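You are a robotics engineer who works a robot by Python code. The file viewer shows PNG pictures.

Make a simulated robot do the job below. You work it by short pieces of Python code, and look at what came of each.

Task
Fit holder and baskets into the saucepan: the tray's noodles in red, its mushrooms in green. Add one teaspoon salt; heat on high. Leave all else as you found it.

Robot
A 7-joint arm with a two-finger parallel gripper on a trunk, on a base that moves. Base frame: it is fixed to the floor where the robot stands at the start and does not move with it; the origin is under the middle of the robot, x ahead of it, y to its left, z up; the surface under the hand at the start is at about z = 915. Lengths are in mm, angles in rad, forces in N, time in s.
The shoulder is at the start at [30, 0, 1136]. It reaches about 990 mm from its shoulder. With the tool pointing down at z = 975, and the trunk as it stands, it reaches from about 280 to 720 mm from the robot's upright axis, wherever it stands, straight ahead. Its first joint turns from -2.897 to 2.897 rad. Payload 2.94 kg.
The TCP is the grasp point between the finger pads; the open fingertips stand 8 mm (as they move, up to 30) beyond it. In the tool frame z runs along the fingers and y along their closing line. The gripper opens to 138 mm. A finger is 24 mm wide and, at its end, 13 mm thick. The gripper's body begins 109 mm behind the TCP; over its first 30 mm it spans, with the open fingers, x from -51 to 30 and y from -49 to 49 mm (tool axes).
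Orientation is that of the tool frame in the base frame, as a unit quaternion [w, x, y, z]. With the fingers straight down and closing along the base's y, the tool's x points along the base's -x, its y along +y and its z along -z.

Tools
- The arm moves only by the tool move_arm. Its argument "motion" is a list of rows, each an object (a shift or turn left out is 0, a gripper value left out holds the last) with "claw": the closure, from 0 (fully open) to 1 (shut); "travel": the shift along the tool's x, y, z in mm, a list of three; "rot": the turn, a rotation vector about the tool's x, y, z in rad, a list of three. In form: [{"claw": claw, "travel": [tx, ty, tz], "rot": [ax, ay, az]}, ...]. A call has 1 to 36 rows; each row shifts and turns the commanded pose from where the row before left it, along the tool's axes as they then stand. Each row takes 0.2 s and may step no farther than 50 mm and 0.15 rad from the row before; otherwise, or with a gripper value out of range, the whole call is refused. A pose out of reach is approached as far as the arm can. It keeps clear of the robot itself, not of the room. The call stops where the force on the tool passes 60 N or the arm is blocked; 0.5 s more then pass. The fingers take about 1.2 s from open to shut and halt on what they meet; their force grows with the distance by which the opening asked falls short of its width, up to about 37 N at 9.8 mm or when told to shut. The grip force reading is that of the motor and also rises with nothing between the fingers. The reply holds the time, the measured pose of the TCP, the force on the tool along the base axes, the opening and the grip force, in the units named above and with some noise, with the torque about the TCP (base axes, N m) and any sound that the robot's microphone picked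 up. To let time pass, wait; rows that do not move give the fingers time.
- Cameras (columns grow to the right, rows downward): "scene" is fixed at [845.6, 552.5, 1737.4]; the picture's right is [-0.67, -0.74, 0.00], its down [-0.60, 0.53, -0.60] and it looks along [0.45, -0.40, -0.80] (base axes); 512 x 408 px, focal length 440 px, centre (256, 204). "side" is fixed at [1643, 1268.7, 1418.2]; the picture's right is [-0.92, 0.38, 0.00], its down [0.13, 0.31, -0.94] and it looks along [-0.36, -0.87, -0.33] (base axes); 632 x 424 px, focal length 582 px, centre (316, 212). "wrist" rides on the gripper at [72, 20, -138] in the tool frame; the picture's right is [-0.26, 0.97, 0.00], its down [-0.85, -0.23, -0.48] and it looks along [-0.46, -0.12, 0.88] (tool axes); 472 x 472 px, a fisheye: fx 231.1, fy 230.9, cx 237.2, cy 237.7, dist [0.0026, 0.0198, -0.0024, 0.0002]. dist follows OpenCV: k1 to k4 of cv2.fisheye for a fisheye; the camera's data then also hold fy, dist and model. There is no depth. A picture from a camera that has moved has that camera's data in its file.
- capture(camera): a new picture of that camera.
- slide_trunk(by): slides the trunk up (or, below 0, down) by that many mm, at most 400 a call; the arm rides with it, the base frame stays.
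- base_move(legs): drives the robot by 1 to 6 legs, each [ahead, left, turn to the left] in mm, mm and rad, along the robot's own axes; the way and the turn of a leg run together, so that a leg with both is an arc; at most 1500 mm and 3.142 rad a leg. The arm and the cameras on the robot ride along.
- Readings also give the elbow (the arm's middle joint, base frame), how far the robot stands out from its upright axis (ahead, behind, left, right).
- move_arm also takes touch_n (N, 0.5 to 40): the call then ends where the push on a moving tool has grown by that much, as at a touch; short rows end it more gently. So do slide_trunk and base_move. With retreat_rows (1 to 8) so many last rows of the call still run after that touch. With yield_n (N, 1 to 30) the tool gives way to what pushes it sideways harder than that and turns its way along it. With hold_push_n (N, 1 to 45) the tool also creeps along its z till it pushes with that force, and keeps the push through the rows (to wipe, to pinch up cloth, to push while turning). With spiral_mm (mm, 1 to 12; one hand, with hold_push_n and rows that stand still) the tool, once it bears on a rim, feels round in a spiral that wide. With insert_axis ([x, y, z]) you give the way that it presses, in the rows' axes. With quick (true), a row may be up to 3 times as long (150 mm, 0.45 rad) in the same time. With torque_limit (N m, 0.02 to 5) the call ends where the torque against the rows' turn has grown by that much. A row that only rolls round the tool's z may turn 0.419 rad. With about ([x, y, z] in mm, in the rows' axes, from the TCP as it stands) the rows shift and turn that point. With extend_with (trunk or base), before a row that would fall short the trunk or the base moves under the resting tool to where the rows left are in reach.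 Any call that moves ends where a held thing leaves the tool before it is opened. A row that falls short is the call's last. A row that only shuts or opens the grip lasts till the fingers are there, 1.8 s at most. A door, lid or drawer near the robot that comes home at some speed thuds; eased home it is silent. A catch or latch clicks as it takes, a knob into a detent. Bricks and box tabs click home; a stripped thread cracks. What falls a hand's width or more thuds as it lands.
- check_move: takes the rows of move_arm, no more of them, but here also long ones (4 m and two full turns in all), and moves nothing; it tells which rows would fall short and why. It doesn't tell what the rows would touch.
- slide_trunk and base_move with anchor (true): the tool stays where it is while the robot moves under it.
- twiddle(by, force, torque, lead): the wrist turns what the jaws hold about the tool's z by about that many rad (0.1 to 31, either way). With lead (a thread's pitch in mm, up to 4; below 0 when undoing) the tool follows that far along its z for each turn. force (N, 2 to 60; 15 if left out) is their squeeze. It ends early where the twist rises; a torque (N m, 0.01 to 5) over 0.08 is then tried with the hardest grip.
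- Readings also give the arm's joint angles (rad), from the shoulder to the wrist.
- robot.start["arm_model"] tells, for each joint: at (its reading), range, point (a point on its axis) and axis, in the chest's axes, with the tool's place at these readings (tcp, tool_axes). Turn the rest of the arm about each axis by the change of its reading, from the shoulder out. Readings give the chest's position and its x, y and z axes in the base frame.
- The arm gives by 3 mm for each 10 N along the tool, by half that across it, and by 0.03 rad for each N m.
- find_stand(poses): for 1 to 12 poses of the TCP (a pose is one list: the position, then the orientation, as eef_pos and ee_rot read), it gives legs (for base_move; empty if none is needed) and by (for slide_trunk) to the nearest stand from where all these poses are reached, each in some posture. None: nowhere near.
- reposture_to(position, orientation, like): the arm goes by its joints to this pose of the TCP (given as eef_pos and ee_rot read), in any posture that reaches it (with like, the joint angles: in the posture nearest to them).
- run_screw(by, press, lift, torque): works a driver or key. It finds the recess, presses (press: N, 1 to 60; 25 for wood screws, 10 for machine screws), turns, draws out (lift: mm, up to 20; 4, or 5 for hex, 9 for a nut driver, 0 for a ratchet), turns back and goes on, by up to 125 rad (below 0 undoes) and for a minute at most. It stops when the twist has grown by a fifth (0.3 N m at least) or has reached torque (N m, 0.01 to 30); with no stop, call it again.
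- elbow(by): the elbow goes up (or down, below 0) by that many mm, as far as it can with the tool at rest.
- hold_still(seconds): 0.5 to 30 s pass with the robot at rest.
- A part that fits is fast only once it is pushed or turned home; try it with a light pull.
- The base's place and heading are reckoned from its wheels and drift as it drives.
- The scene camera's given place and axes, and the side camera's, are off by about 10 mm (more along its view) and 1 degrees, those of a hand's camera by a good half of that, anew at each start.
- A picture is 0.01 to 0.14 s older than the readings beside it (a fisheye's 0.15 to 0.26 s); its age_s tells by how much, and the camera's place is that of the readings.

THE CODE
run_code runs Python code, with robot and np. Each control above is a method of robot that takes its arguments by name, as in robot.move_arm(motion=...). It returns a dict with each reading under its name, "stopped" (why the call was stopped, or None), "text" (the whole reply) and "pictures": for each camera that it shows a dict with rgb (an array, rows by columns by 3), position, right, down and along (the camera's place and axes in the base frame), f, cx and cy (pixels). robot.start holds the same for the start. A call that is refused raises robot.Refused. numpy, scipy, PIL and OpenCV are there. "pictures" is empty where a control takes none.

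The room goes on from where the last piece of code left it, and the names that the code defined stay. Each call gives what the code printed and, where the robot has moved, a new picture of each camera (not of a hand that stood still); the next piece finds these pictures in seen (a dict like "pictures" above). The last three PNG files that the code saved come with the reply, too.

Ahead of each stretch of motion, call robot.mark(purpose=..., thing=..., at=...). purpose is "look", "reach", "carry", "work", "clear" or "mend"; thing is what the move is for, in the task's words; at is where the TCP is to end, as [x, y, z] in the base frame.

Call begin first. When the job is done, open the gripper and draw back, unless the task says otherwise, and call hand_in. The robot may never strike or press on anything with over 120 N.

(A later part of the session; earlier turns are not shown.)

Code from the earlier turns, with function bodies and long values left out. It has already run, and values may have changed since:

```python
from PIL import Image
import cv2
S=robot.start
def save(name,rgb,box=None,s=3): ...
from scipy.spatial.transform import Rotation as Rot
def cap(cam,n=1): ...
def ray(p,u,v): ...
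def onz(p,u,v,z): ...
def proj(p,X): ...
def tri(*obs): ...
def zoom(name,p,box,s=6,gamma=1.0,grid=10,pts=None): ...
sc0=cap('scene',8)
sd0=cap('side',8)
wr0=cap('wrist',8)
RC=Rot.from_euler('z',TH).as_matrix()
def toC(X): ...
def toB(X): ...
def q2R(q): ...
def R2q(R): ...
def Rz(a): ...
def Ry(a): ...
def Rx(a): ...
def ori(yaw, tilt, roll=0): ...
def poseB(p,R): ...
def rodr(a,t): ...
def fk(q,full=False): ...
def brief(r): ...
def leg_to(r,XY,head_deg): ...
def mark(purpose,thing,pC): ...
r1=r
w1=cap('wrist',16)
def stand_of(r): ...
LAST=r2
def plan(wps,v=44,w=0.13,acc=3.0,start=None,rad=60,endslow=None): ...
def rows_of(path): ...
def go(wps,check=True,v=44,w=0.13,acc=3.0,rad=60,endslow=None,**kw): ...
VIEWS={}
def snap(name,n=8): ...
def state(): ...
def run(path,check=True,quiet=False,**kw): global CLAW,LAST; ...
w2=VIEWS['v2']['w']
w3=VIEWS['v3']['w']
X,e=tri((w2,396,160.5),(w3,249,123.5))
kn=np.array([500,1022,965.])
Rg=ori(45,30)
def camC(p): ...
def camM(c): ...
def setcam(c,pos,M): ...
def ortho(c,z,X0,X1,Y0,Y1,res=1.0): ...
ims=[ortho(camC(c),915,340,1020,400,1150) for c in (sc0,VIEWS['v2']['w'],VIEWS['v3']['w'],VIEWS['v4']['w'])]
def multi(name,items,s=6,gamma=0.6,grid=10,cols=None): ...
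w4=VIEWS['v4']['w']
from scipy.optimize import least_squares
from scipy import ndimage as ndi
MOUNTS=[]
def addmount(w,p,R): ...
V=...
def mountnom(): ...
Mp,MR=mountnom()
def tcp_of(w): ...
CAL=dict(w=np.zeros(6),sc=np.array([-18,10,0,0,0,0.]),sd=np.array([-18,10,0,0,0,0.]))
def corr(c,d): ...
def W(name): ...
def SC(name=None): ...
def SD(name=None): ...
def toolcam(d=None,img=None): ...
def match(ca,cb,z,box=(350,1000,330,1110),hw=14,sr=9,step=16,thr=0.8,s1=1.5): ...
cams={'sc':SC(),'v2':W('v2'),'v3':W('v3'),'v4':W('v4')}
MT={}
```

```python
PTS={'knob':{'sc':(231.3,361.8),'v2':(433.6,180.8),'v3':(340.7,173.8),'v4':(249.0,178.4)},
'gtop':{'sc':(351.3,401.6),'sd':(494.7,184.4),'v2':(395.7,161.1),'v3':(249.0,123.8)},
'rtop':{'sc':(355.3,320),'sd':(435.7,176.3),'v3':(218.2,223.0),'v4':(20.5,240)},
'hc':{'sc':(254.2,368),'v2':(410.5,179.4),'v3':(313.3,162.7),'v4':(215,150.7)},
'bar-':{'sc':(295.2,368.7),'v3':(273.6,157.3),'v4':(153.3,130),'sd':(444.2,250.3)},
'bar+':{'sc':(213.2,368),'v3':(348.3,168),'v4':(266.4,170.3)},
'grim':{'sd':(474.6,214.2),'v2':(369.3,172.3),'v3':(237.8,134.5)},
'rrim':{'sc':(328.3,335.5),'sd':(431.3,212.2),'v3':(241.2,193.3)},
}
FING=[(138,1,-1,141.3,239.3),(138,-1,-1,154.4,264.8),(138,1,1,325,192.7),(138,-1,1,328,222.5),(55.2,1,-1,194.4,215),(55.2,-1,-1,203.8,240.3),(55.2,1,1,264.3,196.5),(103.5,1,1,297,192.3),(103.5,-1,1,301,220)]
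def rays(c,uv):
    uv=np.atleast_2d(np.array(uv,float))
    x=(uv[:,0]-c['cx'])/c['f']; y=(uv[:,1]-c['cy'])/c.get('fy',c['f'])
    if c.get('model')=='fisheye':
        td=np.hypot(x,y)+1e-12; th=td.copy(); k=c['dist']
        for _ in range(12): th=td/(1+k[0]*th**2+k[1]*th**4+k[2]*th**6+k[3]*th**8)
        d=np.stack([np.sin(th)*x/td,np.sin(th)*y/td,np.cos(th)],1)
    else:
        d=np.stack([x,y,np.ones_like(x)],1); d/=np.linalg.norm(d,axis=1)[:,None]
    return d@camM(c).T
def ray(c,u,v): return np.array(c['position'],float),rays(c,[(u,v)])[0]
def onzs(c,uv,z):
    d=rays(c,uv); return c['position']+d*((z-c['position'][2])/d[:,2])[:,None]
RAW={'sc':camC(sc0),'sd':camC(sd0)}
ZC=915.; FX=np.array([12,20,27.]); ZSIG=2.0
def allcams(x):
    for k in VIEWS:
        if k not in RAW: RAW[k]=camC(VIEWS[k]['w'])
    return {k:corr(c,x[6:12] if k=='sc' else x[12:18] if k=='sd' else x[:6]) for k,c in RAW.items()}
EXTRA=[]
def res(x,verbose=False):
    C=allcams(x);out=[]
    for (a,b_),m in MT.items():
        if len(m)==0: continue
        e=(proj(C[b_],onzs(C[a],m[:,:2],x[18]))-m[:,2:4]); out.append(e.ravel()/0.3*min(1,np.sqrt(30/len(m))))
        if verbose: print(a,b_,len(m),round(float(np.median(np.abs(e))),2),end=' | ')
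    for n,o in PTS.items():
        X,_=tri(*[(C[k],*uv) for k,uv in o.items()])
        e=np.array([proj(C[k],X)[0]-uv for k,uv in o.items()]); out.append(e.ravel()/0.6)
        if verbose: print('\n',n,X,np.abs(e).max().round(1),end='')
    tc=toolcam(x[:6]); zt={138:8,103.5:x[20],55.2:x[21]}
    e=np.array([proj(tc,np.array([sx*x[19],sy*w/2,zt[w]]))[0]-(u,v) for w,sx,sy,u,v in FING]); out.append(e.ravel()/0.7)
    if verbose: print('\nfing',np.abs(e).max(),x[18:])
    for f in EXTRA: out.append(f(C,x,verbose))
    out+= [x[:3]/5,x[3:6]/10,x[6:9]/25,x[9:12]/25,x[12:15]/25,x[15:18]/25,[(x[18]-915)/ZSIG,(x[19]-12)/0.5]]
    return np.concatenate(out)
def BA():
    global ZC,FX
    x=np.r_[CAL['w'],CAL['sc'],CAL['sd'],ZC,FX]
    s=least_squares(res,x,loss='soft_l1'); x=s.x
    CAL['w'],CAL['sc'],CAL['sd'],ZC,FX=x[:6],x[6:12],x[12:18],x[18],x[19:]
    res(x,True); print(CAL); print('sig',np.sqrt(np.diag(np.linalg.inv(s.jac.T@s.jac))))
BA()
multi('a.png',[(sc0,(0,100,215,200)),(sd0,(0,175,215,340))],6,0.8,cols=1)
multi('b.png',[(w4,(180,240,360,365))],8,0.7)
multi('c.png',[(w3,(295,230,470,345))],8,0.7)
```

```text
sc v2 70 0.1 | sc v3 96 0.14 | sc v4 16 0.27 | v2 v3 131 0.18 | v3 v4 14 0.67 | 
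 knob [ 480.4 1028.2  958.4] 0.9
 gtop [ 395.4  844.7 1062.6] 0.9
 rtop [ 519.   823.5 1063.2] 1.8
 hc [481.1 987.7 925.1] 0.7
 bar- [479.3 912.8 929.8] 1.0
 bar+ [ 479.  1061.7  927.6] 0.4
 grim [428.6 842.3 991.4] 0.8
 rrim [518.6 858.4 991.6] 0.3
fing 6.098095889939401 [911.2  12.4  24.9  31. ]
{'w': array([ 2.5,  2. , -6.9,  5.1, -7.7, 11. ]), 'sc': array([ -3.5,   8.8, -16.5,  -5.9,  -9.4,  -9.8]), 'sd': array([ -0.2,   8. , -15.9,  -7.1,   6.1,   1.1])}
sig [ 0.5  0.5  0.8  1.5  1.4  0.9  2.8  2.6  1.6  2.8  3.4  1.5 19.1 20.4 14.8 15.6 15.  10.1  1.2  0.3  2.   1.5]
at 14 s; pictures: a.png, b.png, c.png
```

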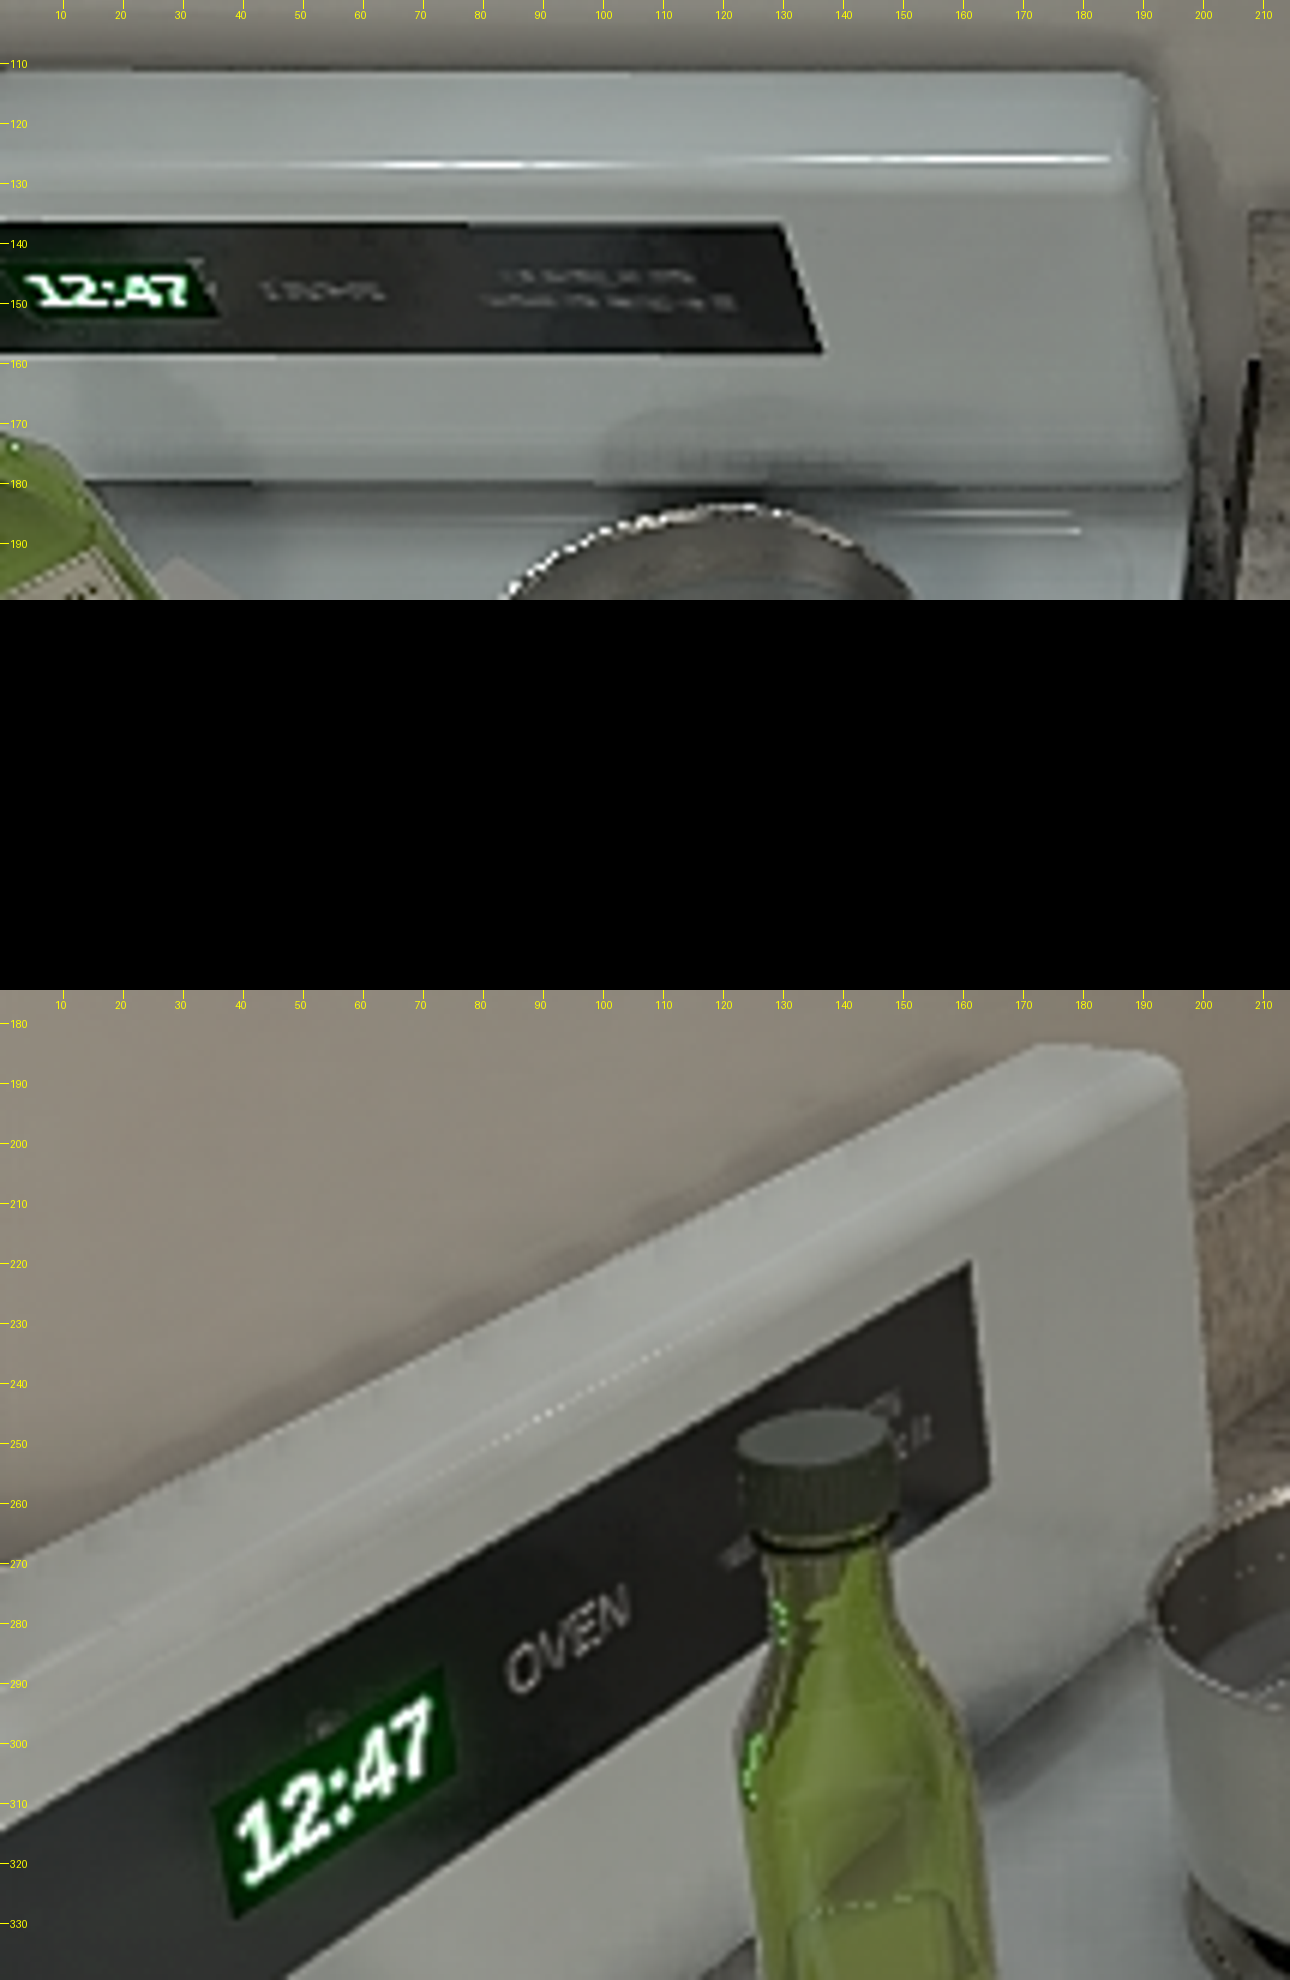

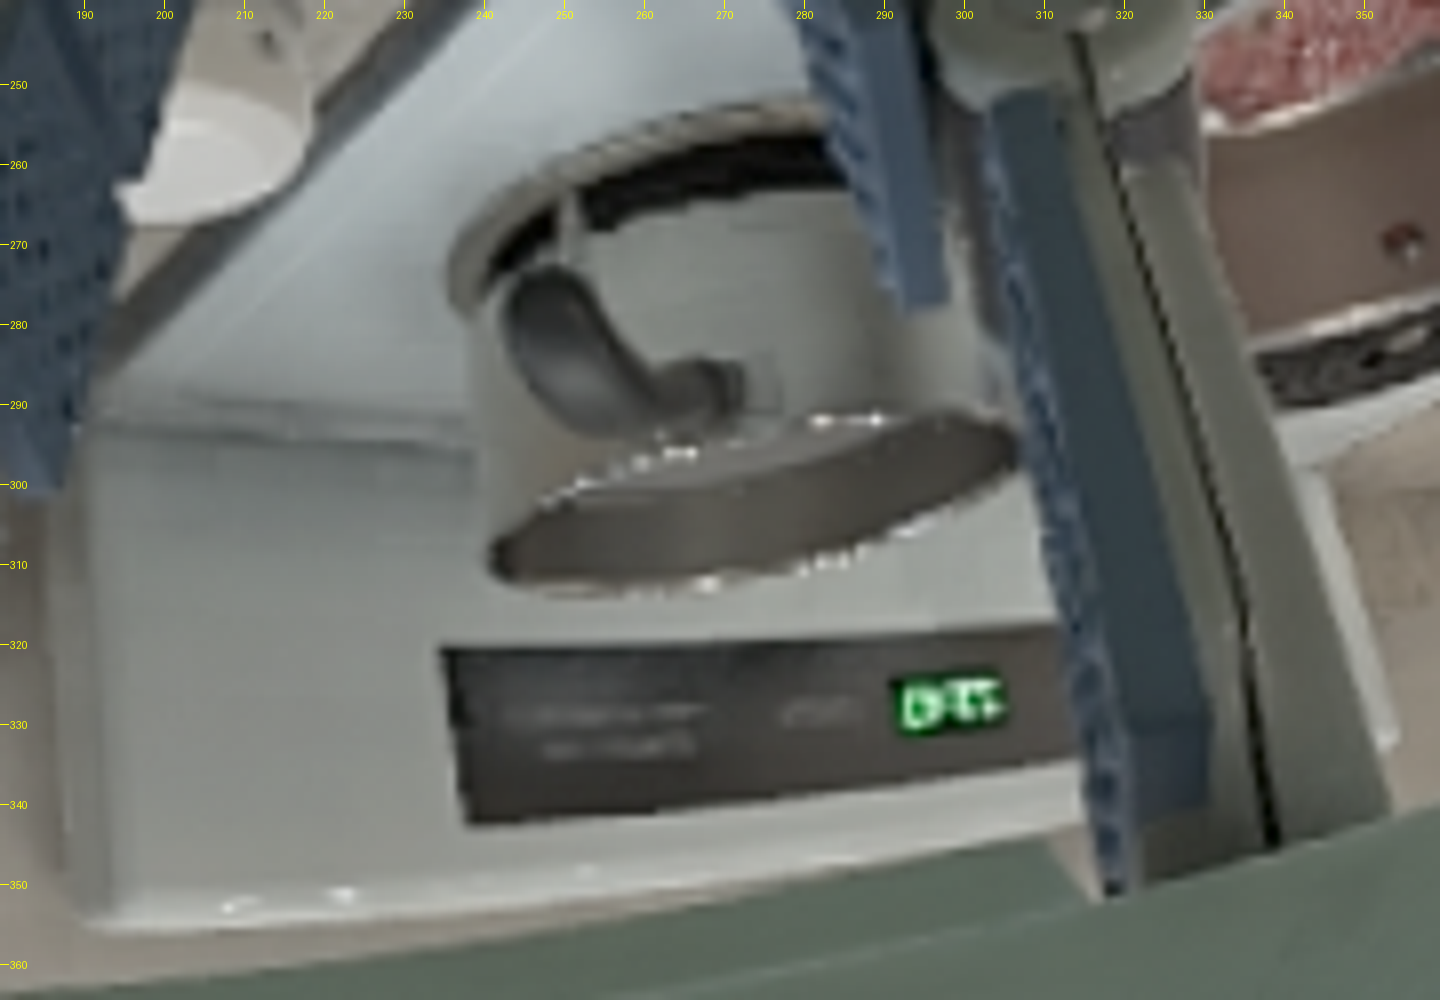

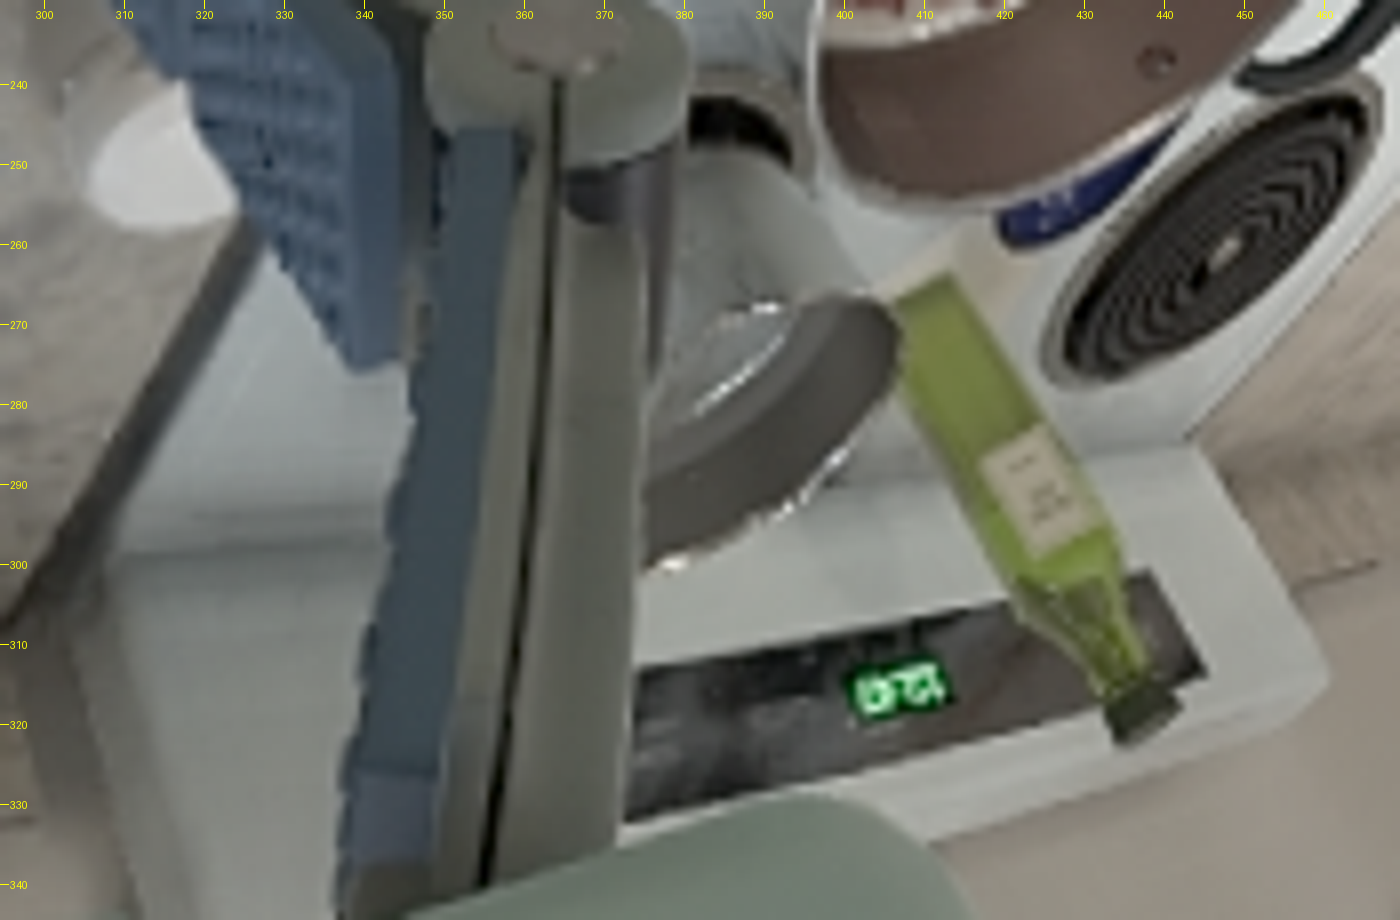

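```python
PTS.update({'pTR':{'sc':(130,136.8),'sd':(161.2,219.3),'v4':(237.7,342.7)},'pBR':{'sc':(136.8,158.4),'sd':(164.4,257),'v4':(234.4,320.3)},
 'clock':{'sc':(17.8,147.8),'sd':(56.7,307.5),'v4':(298.3,327.3),'v3':(407,315.4)}})
DV={}; FX=np.array([12,8,20,27.,0]); PSIG=(0.5,1.5)
def allcams(x):
    C={'sc':corr(RAW['sc'],x[6:12]),'sd':corr(RAW['sd'],x[12:18])}
    for i,k in enumerate(BAV):
        if k not in RAW: RAW[k]=camC(VIEWS[k]['w'])
        C[k]=corr(RAW[k],x[:6]+x[24+6*i:30+6*i])
    return C
def W(name): return corr(camC(VIEWS[name]['w']),CAL['w']+DV.get(name,0))
def res(x,verbose=False):
    C=allcams(x);out=[]
    for (a,b_),m in MT.items():
        if len(m)==0: continue
        e=(proj(C[b_],onzs(C[a],m[:,:2],x[18]))-m[:,2:4]); out.append(e.ravel()/0.25*min(1,np.sqrt(30/len(m))))
        if verbose: print(a,b_,len(m),round(float(np.median(np.abs(e))),2),end=' | ')
    for n,o in PTS.items():
        X,_=tri(*[(C[k],*uv) for k,uv in o.items()])
        e=np.array([proj(C[k],X)[0]-uv for k,uv in o.items()]); out.append(e.ravel()/0.5)
        if verbose: print('\n',n,X,np.abs(e).max().round(1),end='')
    tc=toolcam(x[:6]); zt={138:x[20],103.5:x[21],55.2:x[22]}
    e=np.array([proj(tc,np.array([sx*x[19],sy*(w/2+x[23]),zt[w]]))[0]-(u,v) for w,sx,sy,u,v in FING]); out.append(e.ravel()/0.8)
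    if verbose: print('\nfing',e.round(1).tolist(),x[18:24])
    for f in EXTRA: out.append(f(C,x,verbose))
    out+= [x[:3]/5,x[3:6]/10,x[6:9]/25,x[9:12]/25,x[12:15]/25,x[15:18]/25,[(x[18]-915)/ZSIG,(x[19]-12)/0.5,(x[20]-8)/3,x[23]/1.5]]
    out.append((x[24:].reshape(-1,6)/np.repeat(PSIG,3)).ravel())
    return np.concatenate(out)
def BA():
    global ZC,FX
    x=np.r_[CAL['w'],CAL['sc'],CAL['sd'],ZC,FX,np.concatenate([DV.get(k,np.zeros(6)) for k in BAV])]
    s=least_squares(res,x,loss='soft_l1',f_scale=2); x=s.x
    CAL['w'],CAL['sc'],CAL['sd'],ZC,FX=x[:6],x[6:12],x[12:18],x[18],x[19:24]
    for i,k in enumerate(BAV): DV[k]=x[24+6*i:30+6*i]
    res(x,True); print(CAL); print(DV); print('cost',s.cost,'sig',np.sqrt(np.diag(np.linalg.inv(s.jac.T@s.jac)))[:24])
BAV=['v2','v3','v4']
BA()
for k in BAV: print(k,tcp_of(VIEWS[k]['w'])[0],VIEWS[k]['p'])
print(kn-Rg[:,2]*115, Rot.from_matrix(Rg.T@tcp_of(w4)[1]).as_rotvec()*1000,Rot.from_matrix(Rg.T@VIEWS['v4']['R']).as_rotvec()*1000)
```

```text
sc v2 70 0.04 | sc v3 96 0.06 | sc v4 16 0.08 | v2 v3 131 0.04 | v3 v4 14 0.04 | 
 knob [ 478.1 1028.7  962.5] 0.7
 gtop [ 396.   846.3 1063.6] 0.3
 rtop [ 519.3  826.7 1063.8] 0.7
 hc [479.2 988.7 929.8] 0.2
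 bar- [479.2 915.  931.6] 0.3
 bar+ [ 476.9 1062.2  930.8] 0.2
 grim [429.2 844.3 993. ] 0.2
 rrim [518.6 860.8 992.8] 0.1
 pTR [ 916.7 1266.2 1069.3] 0.1
 pBR [ 917.3 1266.7 1000.5] 0.4
 clock [ 911.6 1522.3 1035.1] 0.2
fing [[0.5, 0.5], [0.0, -0.2], [-0.5, 0.2], [-0.2, 0.4], [-0.1, 0.0], [0.0, -0.2], [0.7, -0.1], [-0.3, -0.3], [0.5, 0.1]] [915.1  12.1   7.2  22.1  29.3   1.8]
{'w': array([ 2.7,  2.9, -4.8,  4.5,  2.1,  5.8]), 'sc': array([ -3.9,  11.9, -12.9,  -4.9, -13.8, -18.2]), 'sd': array([ 10.4,  10. , -13.7,  -5.5,  -2. ,  -0.7])}
{'v2': array([ 0.6,  0.1, -0. , -0.7,  1.2, -0.6]), 'v3': array([-0.5, -0.2, -1. ,  0.3, -1.3, -0.5]), 'v4': array([-0.2, -0.2,  0.6,  0.9, -0.2,  1.3])}
cost 28.67580278847059 sig [ 0.4  1.   1.3  2.2  2.1  2.   2.2  2.5  2.5  2.9  3.   2.2 13.2  8.1  7.5  7.1 10.8  4.2  1.6  0.2  1.9  2.4  2.6  0.6]
v2 [ 392.6  628.7 1182.4] [ 393.1  629.2 1181.9]
v3 [ 450.2  832.  1165.3] [ 450.5  830.4 1164.3]
v4 [ 458.4  980.9 1064.1] [ 458.6  980.5 1064.8]
[ 459.3  981.3 1064.6] [-1.1  4.1  2.5] [0.8 3.5 2.7]
at 14 s; pictures: none, as the robot has not moved
```

```python
def circ(c,r,n=72):
    t=np.linspace(0,2*np.pi,n,endpoint=False); return np.array(c)+r*np.stack([np.cos(t),np.sin(t),0*t],1)
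def dist2curve(P,uv):
    A=P;B=np.roll(P,-1,0);D=B-A;out=[]
    for q in np.array(uv,float):
        t=np.clip(((q-A)*D).sum(1)/(D*D).sum(1),0,1);E=q-(A+t[:,None]*D);k=np.argmin((E*E).sum(1))
        out.append((D[k,0]*E[k,1]-D[k,1]*E[k,0])/np.linalg.norm(D[k]))
    return np.array(out)
def fitcirc(obs,x0,z=None):
    f=lambda x:np.concatenate([dist2curve(proj(c,circ(x[:3],x[3],180)),uv) for c,uv in obs]+([[(x[2]-z)*10]] if z else []))
    s=least_squares(f,np.array(x0,float),loss='soft_l1',f_scale=0.5); return s.x,round(float(np.std(s.fun)),2)
pan_sc=[(122,184),(106,186.5),(95,190.5),(85,197.5),(79.5,203),(72.3,216),(71.3,226),(74,236),(82,245),(95,250.7),(103,252),(116,251),(127,247.5),(134,243.5),(143,236.5),(149,228),(154,219),(154.8,210),(151,199),(141,190),(129,185)]
pan_v4=[(268,312.5),(283,309.8),(293,306),(240.5,308.5),(252.5,300),(264,296),(282,292),(289,292),(300,291.5),(255,313.3)]
pan_v3=[(378.5,300),(392,293.5),(399,287),(407,273),(400,266.5),(390,268)]
PAN,e=fitcirc([(SC(),pan_sc),(W('v4'),pan_v4),(W('v3'),pan_v3)],[760,1275,1000,82]); print('pan',PAN,e)
for n,pts in [('outer',[(217,78.5),(140,142),(287.5,137),(210,200.5),(166,93),(270,98.5),(270,177),(160,187)]),('inner',[(216,90),(150.5,145),(278.3,137),(160,119.5),(240,188),(160,175)]),
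   ('near',[(200.7,123),(232,95.3),(262.8,121),(230,148.5)]),('far',[(174.3,173),(202,152.3),(227,171),(200,192.3)])]:
    print(n,fitcirc([(W('v4'),pts)],[480,988,930.5,60],930.5))
zoom('a.png',SD(),(180,225,365,365),7,0.7,pts=proj(SD(),circ(PAN[:3],PAN[3])))
zoom('b.png',SC(),(50,165,210,300),8,0.8,pts=proj(SC(),circ(PAN[:3],PAN[3])))
zoom('c.png',SD(),(400,165,510,300),9,0.7)
```

```text
pan [ 754.1 1283.6 1004.1   84. ] 0.3
outer (array([478.8, 987.8, 930.5,  86.1]), 0.7)
inner (array([478.4, 989. , 930.5,  73.7]), 0.7)
near (array([439.2, 988.2, 930.5,  33.1]), 0.02)
far (array([517.1, 988.8, 930.5,  32.8]), 0.0)
at 14 s; pictures: a.png, b.png, c.png
```

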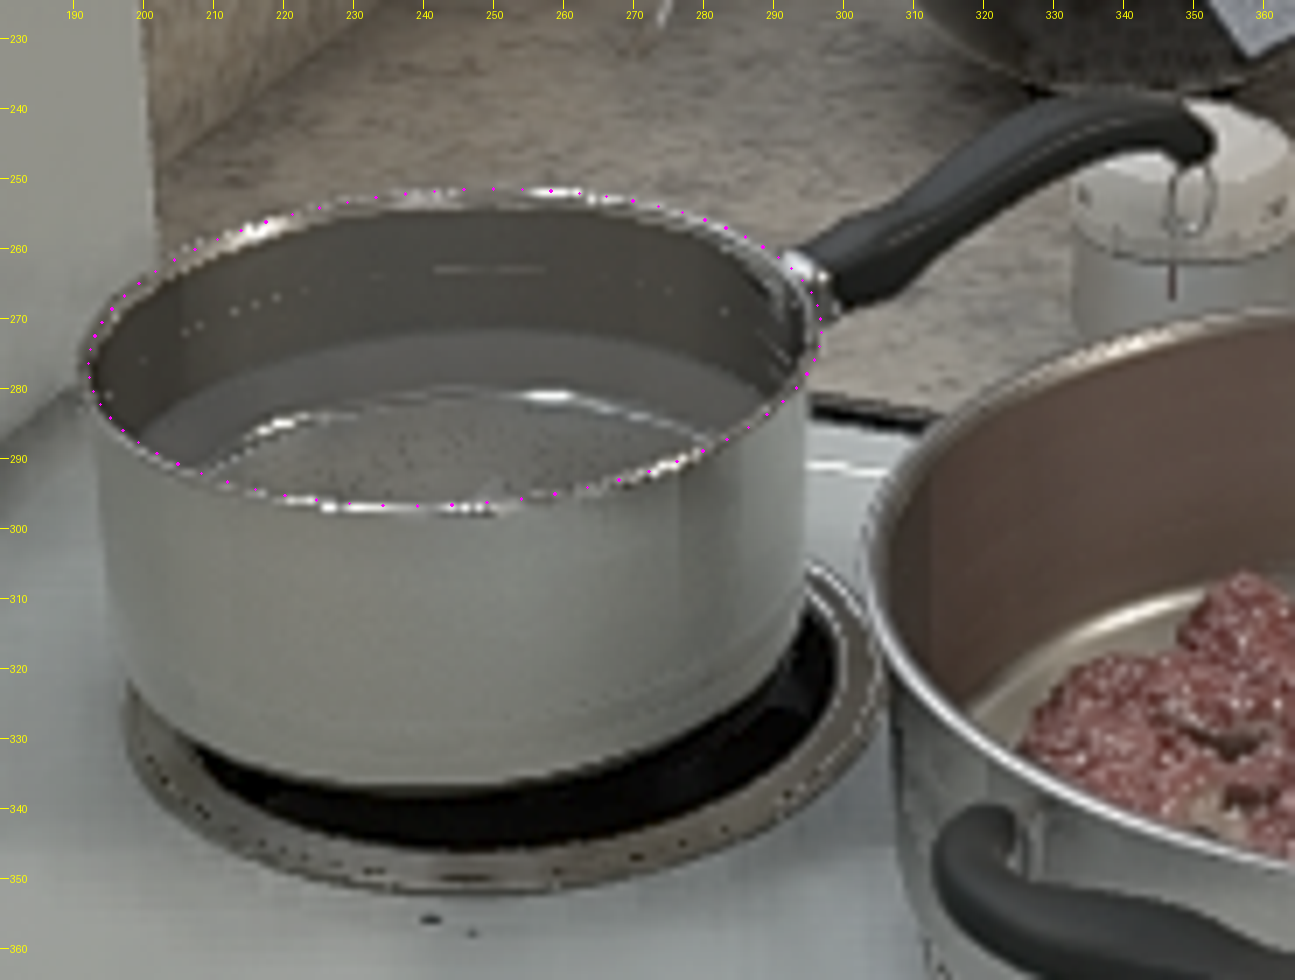

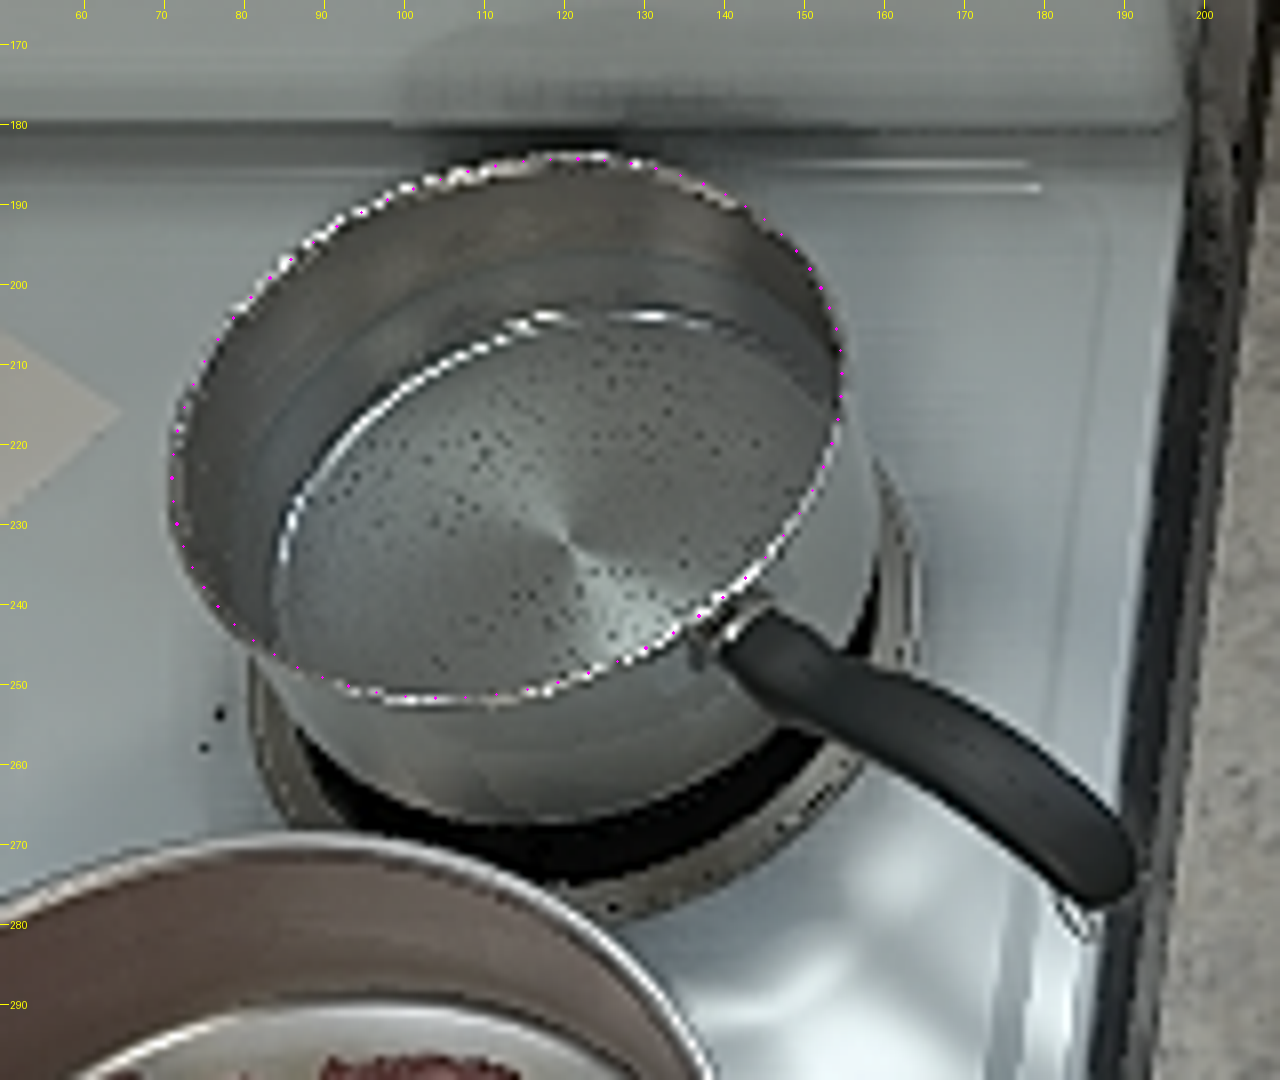

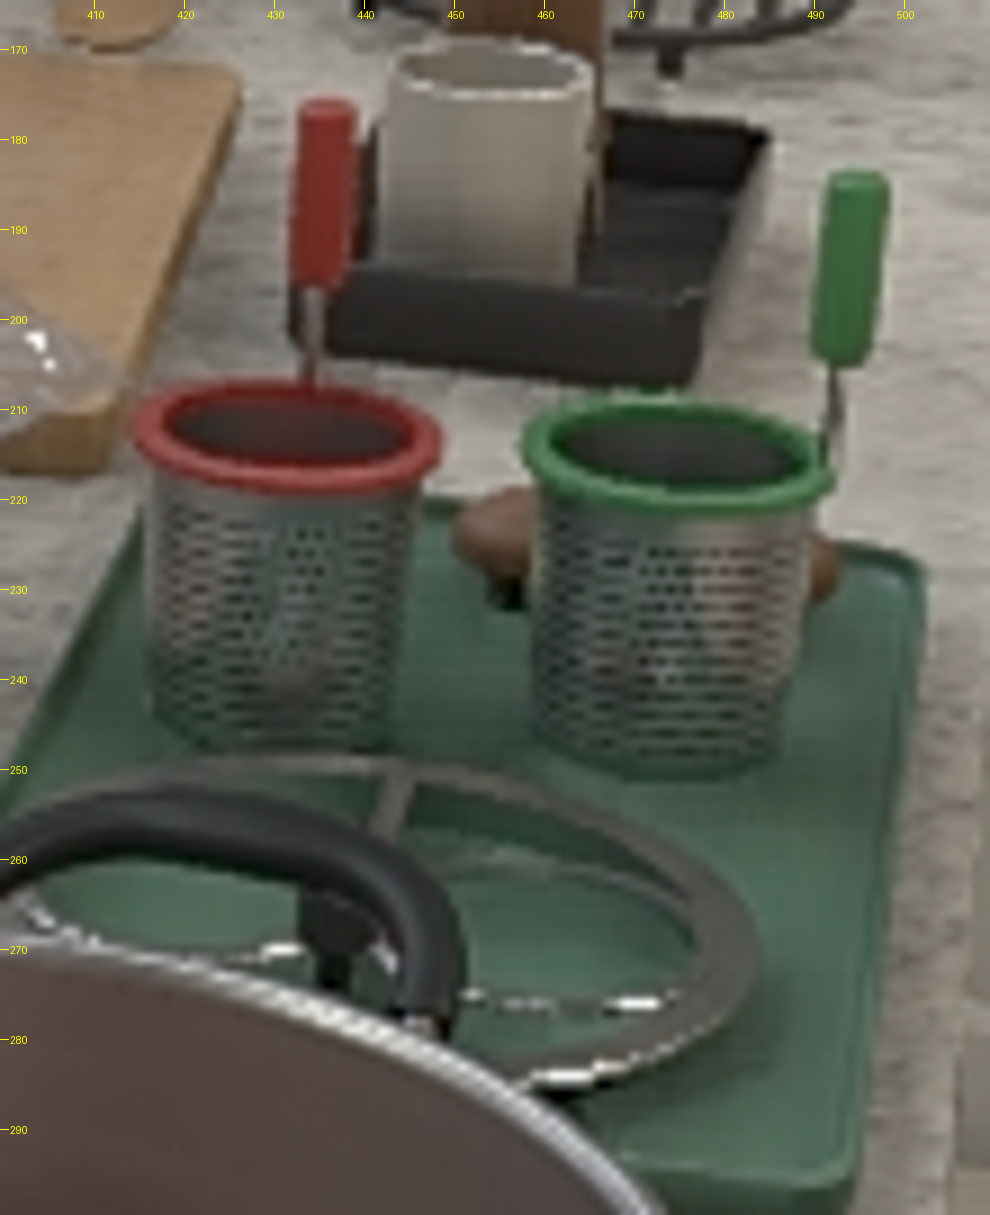

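```python
def state():
    p,R=toC(LAST['eef_pos']),RC.T@q2R(LAST['ee_rot'])
    p2,R2=tcp_of(robot.capture(camera='wrist')['pictures']['wrist'])
    return (p+p2)/2,Rot.from_matrix(np.array([R,R2])).mean().as_matrix()
def cl(w): return 1-w/138
def grip(path,c): return path+[(path[-1][0],path[-1][1],c)]
def snap(name,n=8):
    w=cap('wrist',n); p,R=state(); addmount(w,toC(LAST['eef_pos']),RC.T@q2R(LAST['ee_rot']))
    # put the averaged pose in the camera's data
    M=RC@R@MR; w=setcam(w,toB(p+R@Mp),M)
    VIEWS[name]=dict(w=w,p=p,R=R,sc=cap('scene',4),sd=cap('side',4),width=LAST['width'],base=LAST['robot x, y, heading'],q=LAST['joint angles'])
    return VIEWS[name]
pg=np.array([478.1,1028.7,951.5])-18.5*Rg[:,2]; print(pg)
mark('reach','holder',pg)
path=plan([(pg-Rg[:,2]*40,Rg,cl(42)),(pg,Rg,cl(42))],v=30)
run(grip(path,1.0))
V=snap('v5'); zoom('a.png',V['w'],(60,40,400,330),4,0.8,grid=20)
```

```text
[ 471.6 1022.2  967.5]
7 rows
t 16.5 stopped None | tcpC [ 473.3 1022.1  966.8] z [0.348, 0.36, -0.865] y [-0.712, 0.702, 0.006]
  F [-0.3  0.2 -0.4] M [-0.02, 0.05, -0.02] w 17.6 gf 36.9 q [0.361, 0.435, 0.309, 2.459, 1.864, 0.279, -2.691]
  baseC [ 45.8 937. ] head 1.7 chestz 1217.0 elbowC [ 250.8  887.3 1528. ] out [461.0, 283.0, 283.0, 283.0]
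  >> joints allow a turn about the tool's z of: [6.283, -0.349]
at 17 s; pictures: scene, wrist, side, a.png
```

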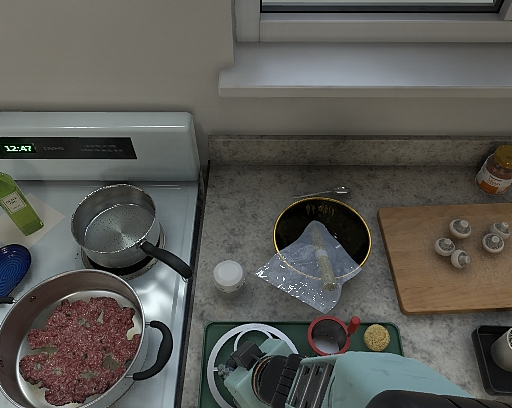

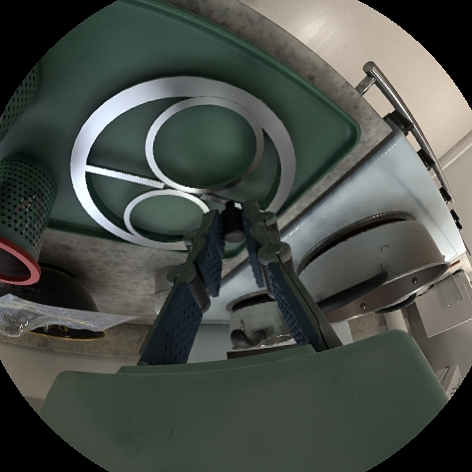

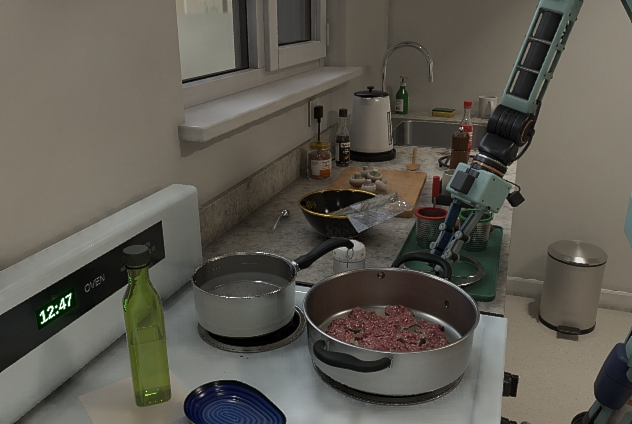

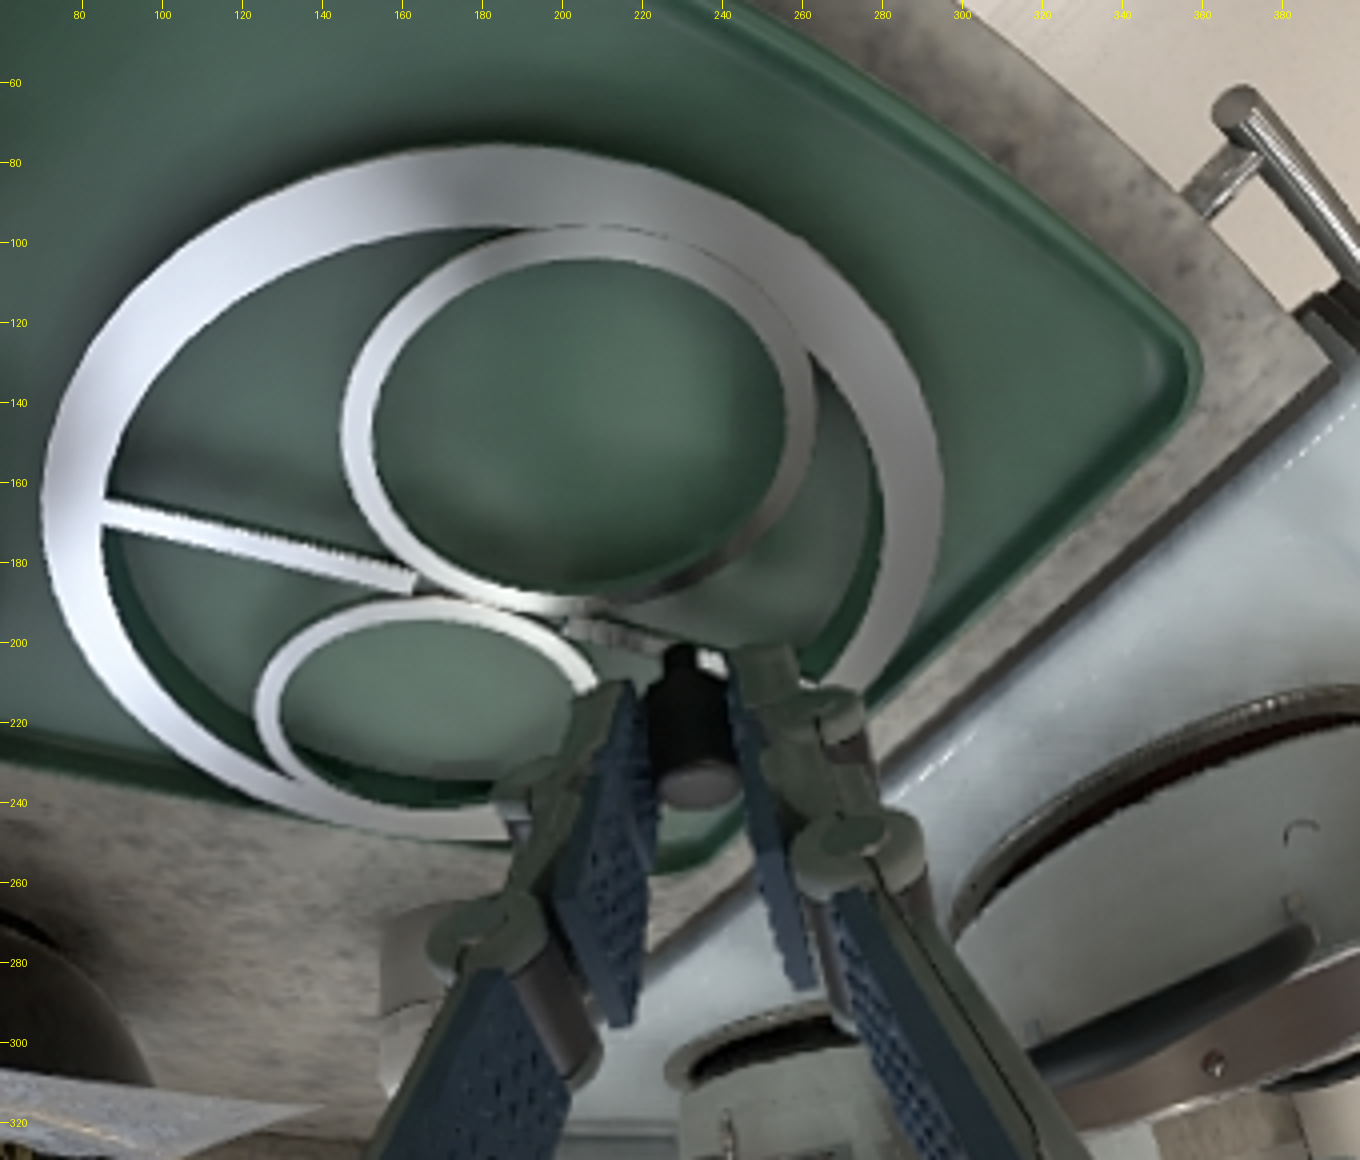

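```python
p5,R5=VIEWS['v5']['p'],VIEWS['v5']['R']
print(fitcirc([(W('v5'),[(185,75.3),(70,166),(295.3,167),(110,95),(260,99),(100,221),(150,246.5),(280,207)])],[480,988,930.5,86],930.5))
print(fitcirc([(W('v5'),[(152.5,147),(205,104),(256,143),(203,188)])],[440,988,930.5,33],930.5))
hcT=R5.T@(np.array([478.6,988.5,930.5])-p5)
Rp=Rz(-20)@R5
pp=np.array([PAN[0],PAN[1],1006.])-Rp@hcT; print(pp)
mark('carry','holder',pp)
go([(p5+[0,8,165],R5,1),(pp+[0,0,85],Rp,1),(pp+[0,0,28],Rp,1)],v=40,rad=50)
V=snap('v6'); zoom('a.png',W('v6'),(40,40,380,330),4,0.8,grid=20,pts=proj(W('v6'),circ(PAN[:3],PAN[3])))
zoom('b.png',SD('v6'),(170,180,365,345),7,0.7)
```

```text
(array([478.4, 987. , 930.5,  85.8]), 0.72)
(array([440.6, 986.7, 930.5,  33.7]), 0.02)
[ 760.6 1317.  1042.9]
18 rows
t 20.7 stopped None | tcpC [ 758.6 1318.2 1072.3] z [0.451, 0.219, -0.865] y [-0.426, 0.905, 0.008]
  F [ 1.1  0.2 -1.1] M [0.03, -0.03, -0.01] w 18.1 gf 36.4 q [-0.504, 0.922, -0.026, 1.031, -0.024, 0.663, 0.101]
  baseC [ 45.8 937. ] head 1.7 chestz 1217.0 elbowC [ 341.3 1093.4 1407.4] out [754.0, 283.0, 391.0, 283.0]
  >> joints allow a turn about the tool's z of: [3.316, -3.491]
at 21 s; pictures: scene, wrist, side, a.png, b.png
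```

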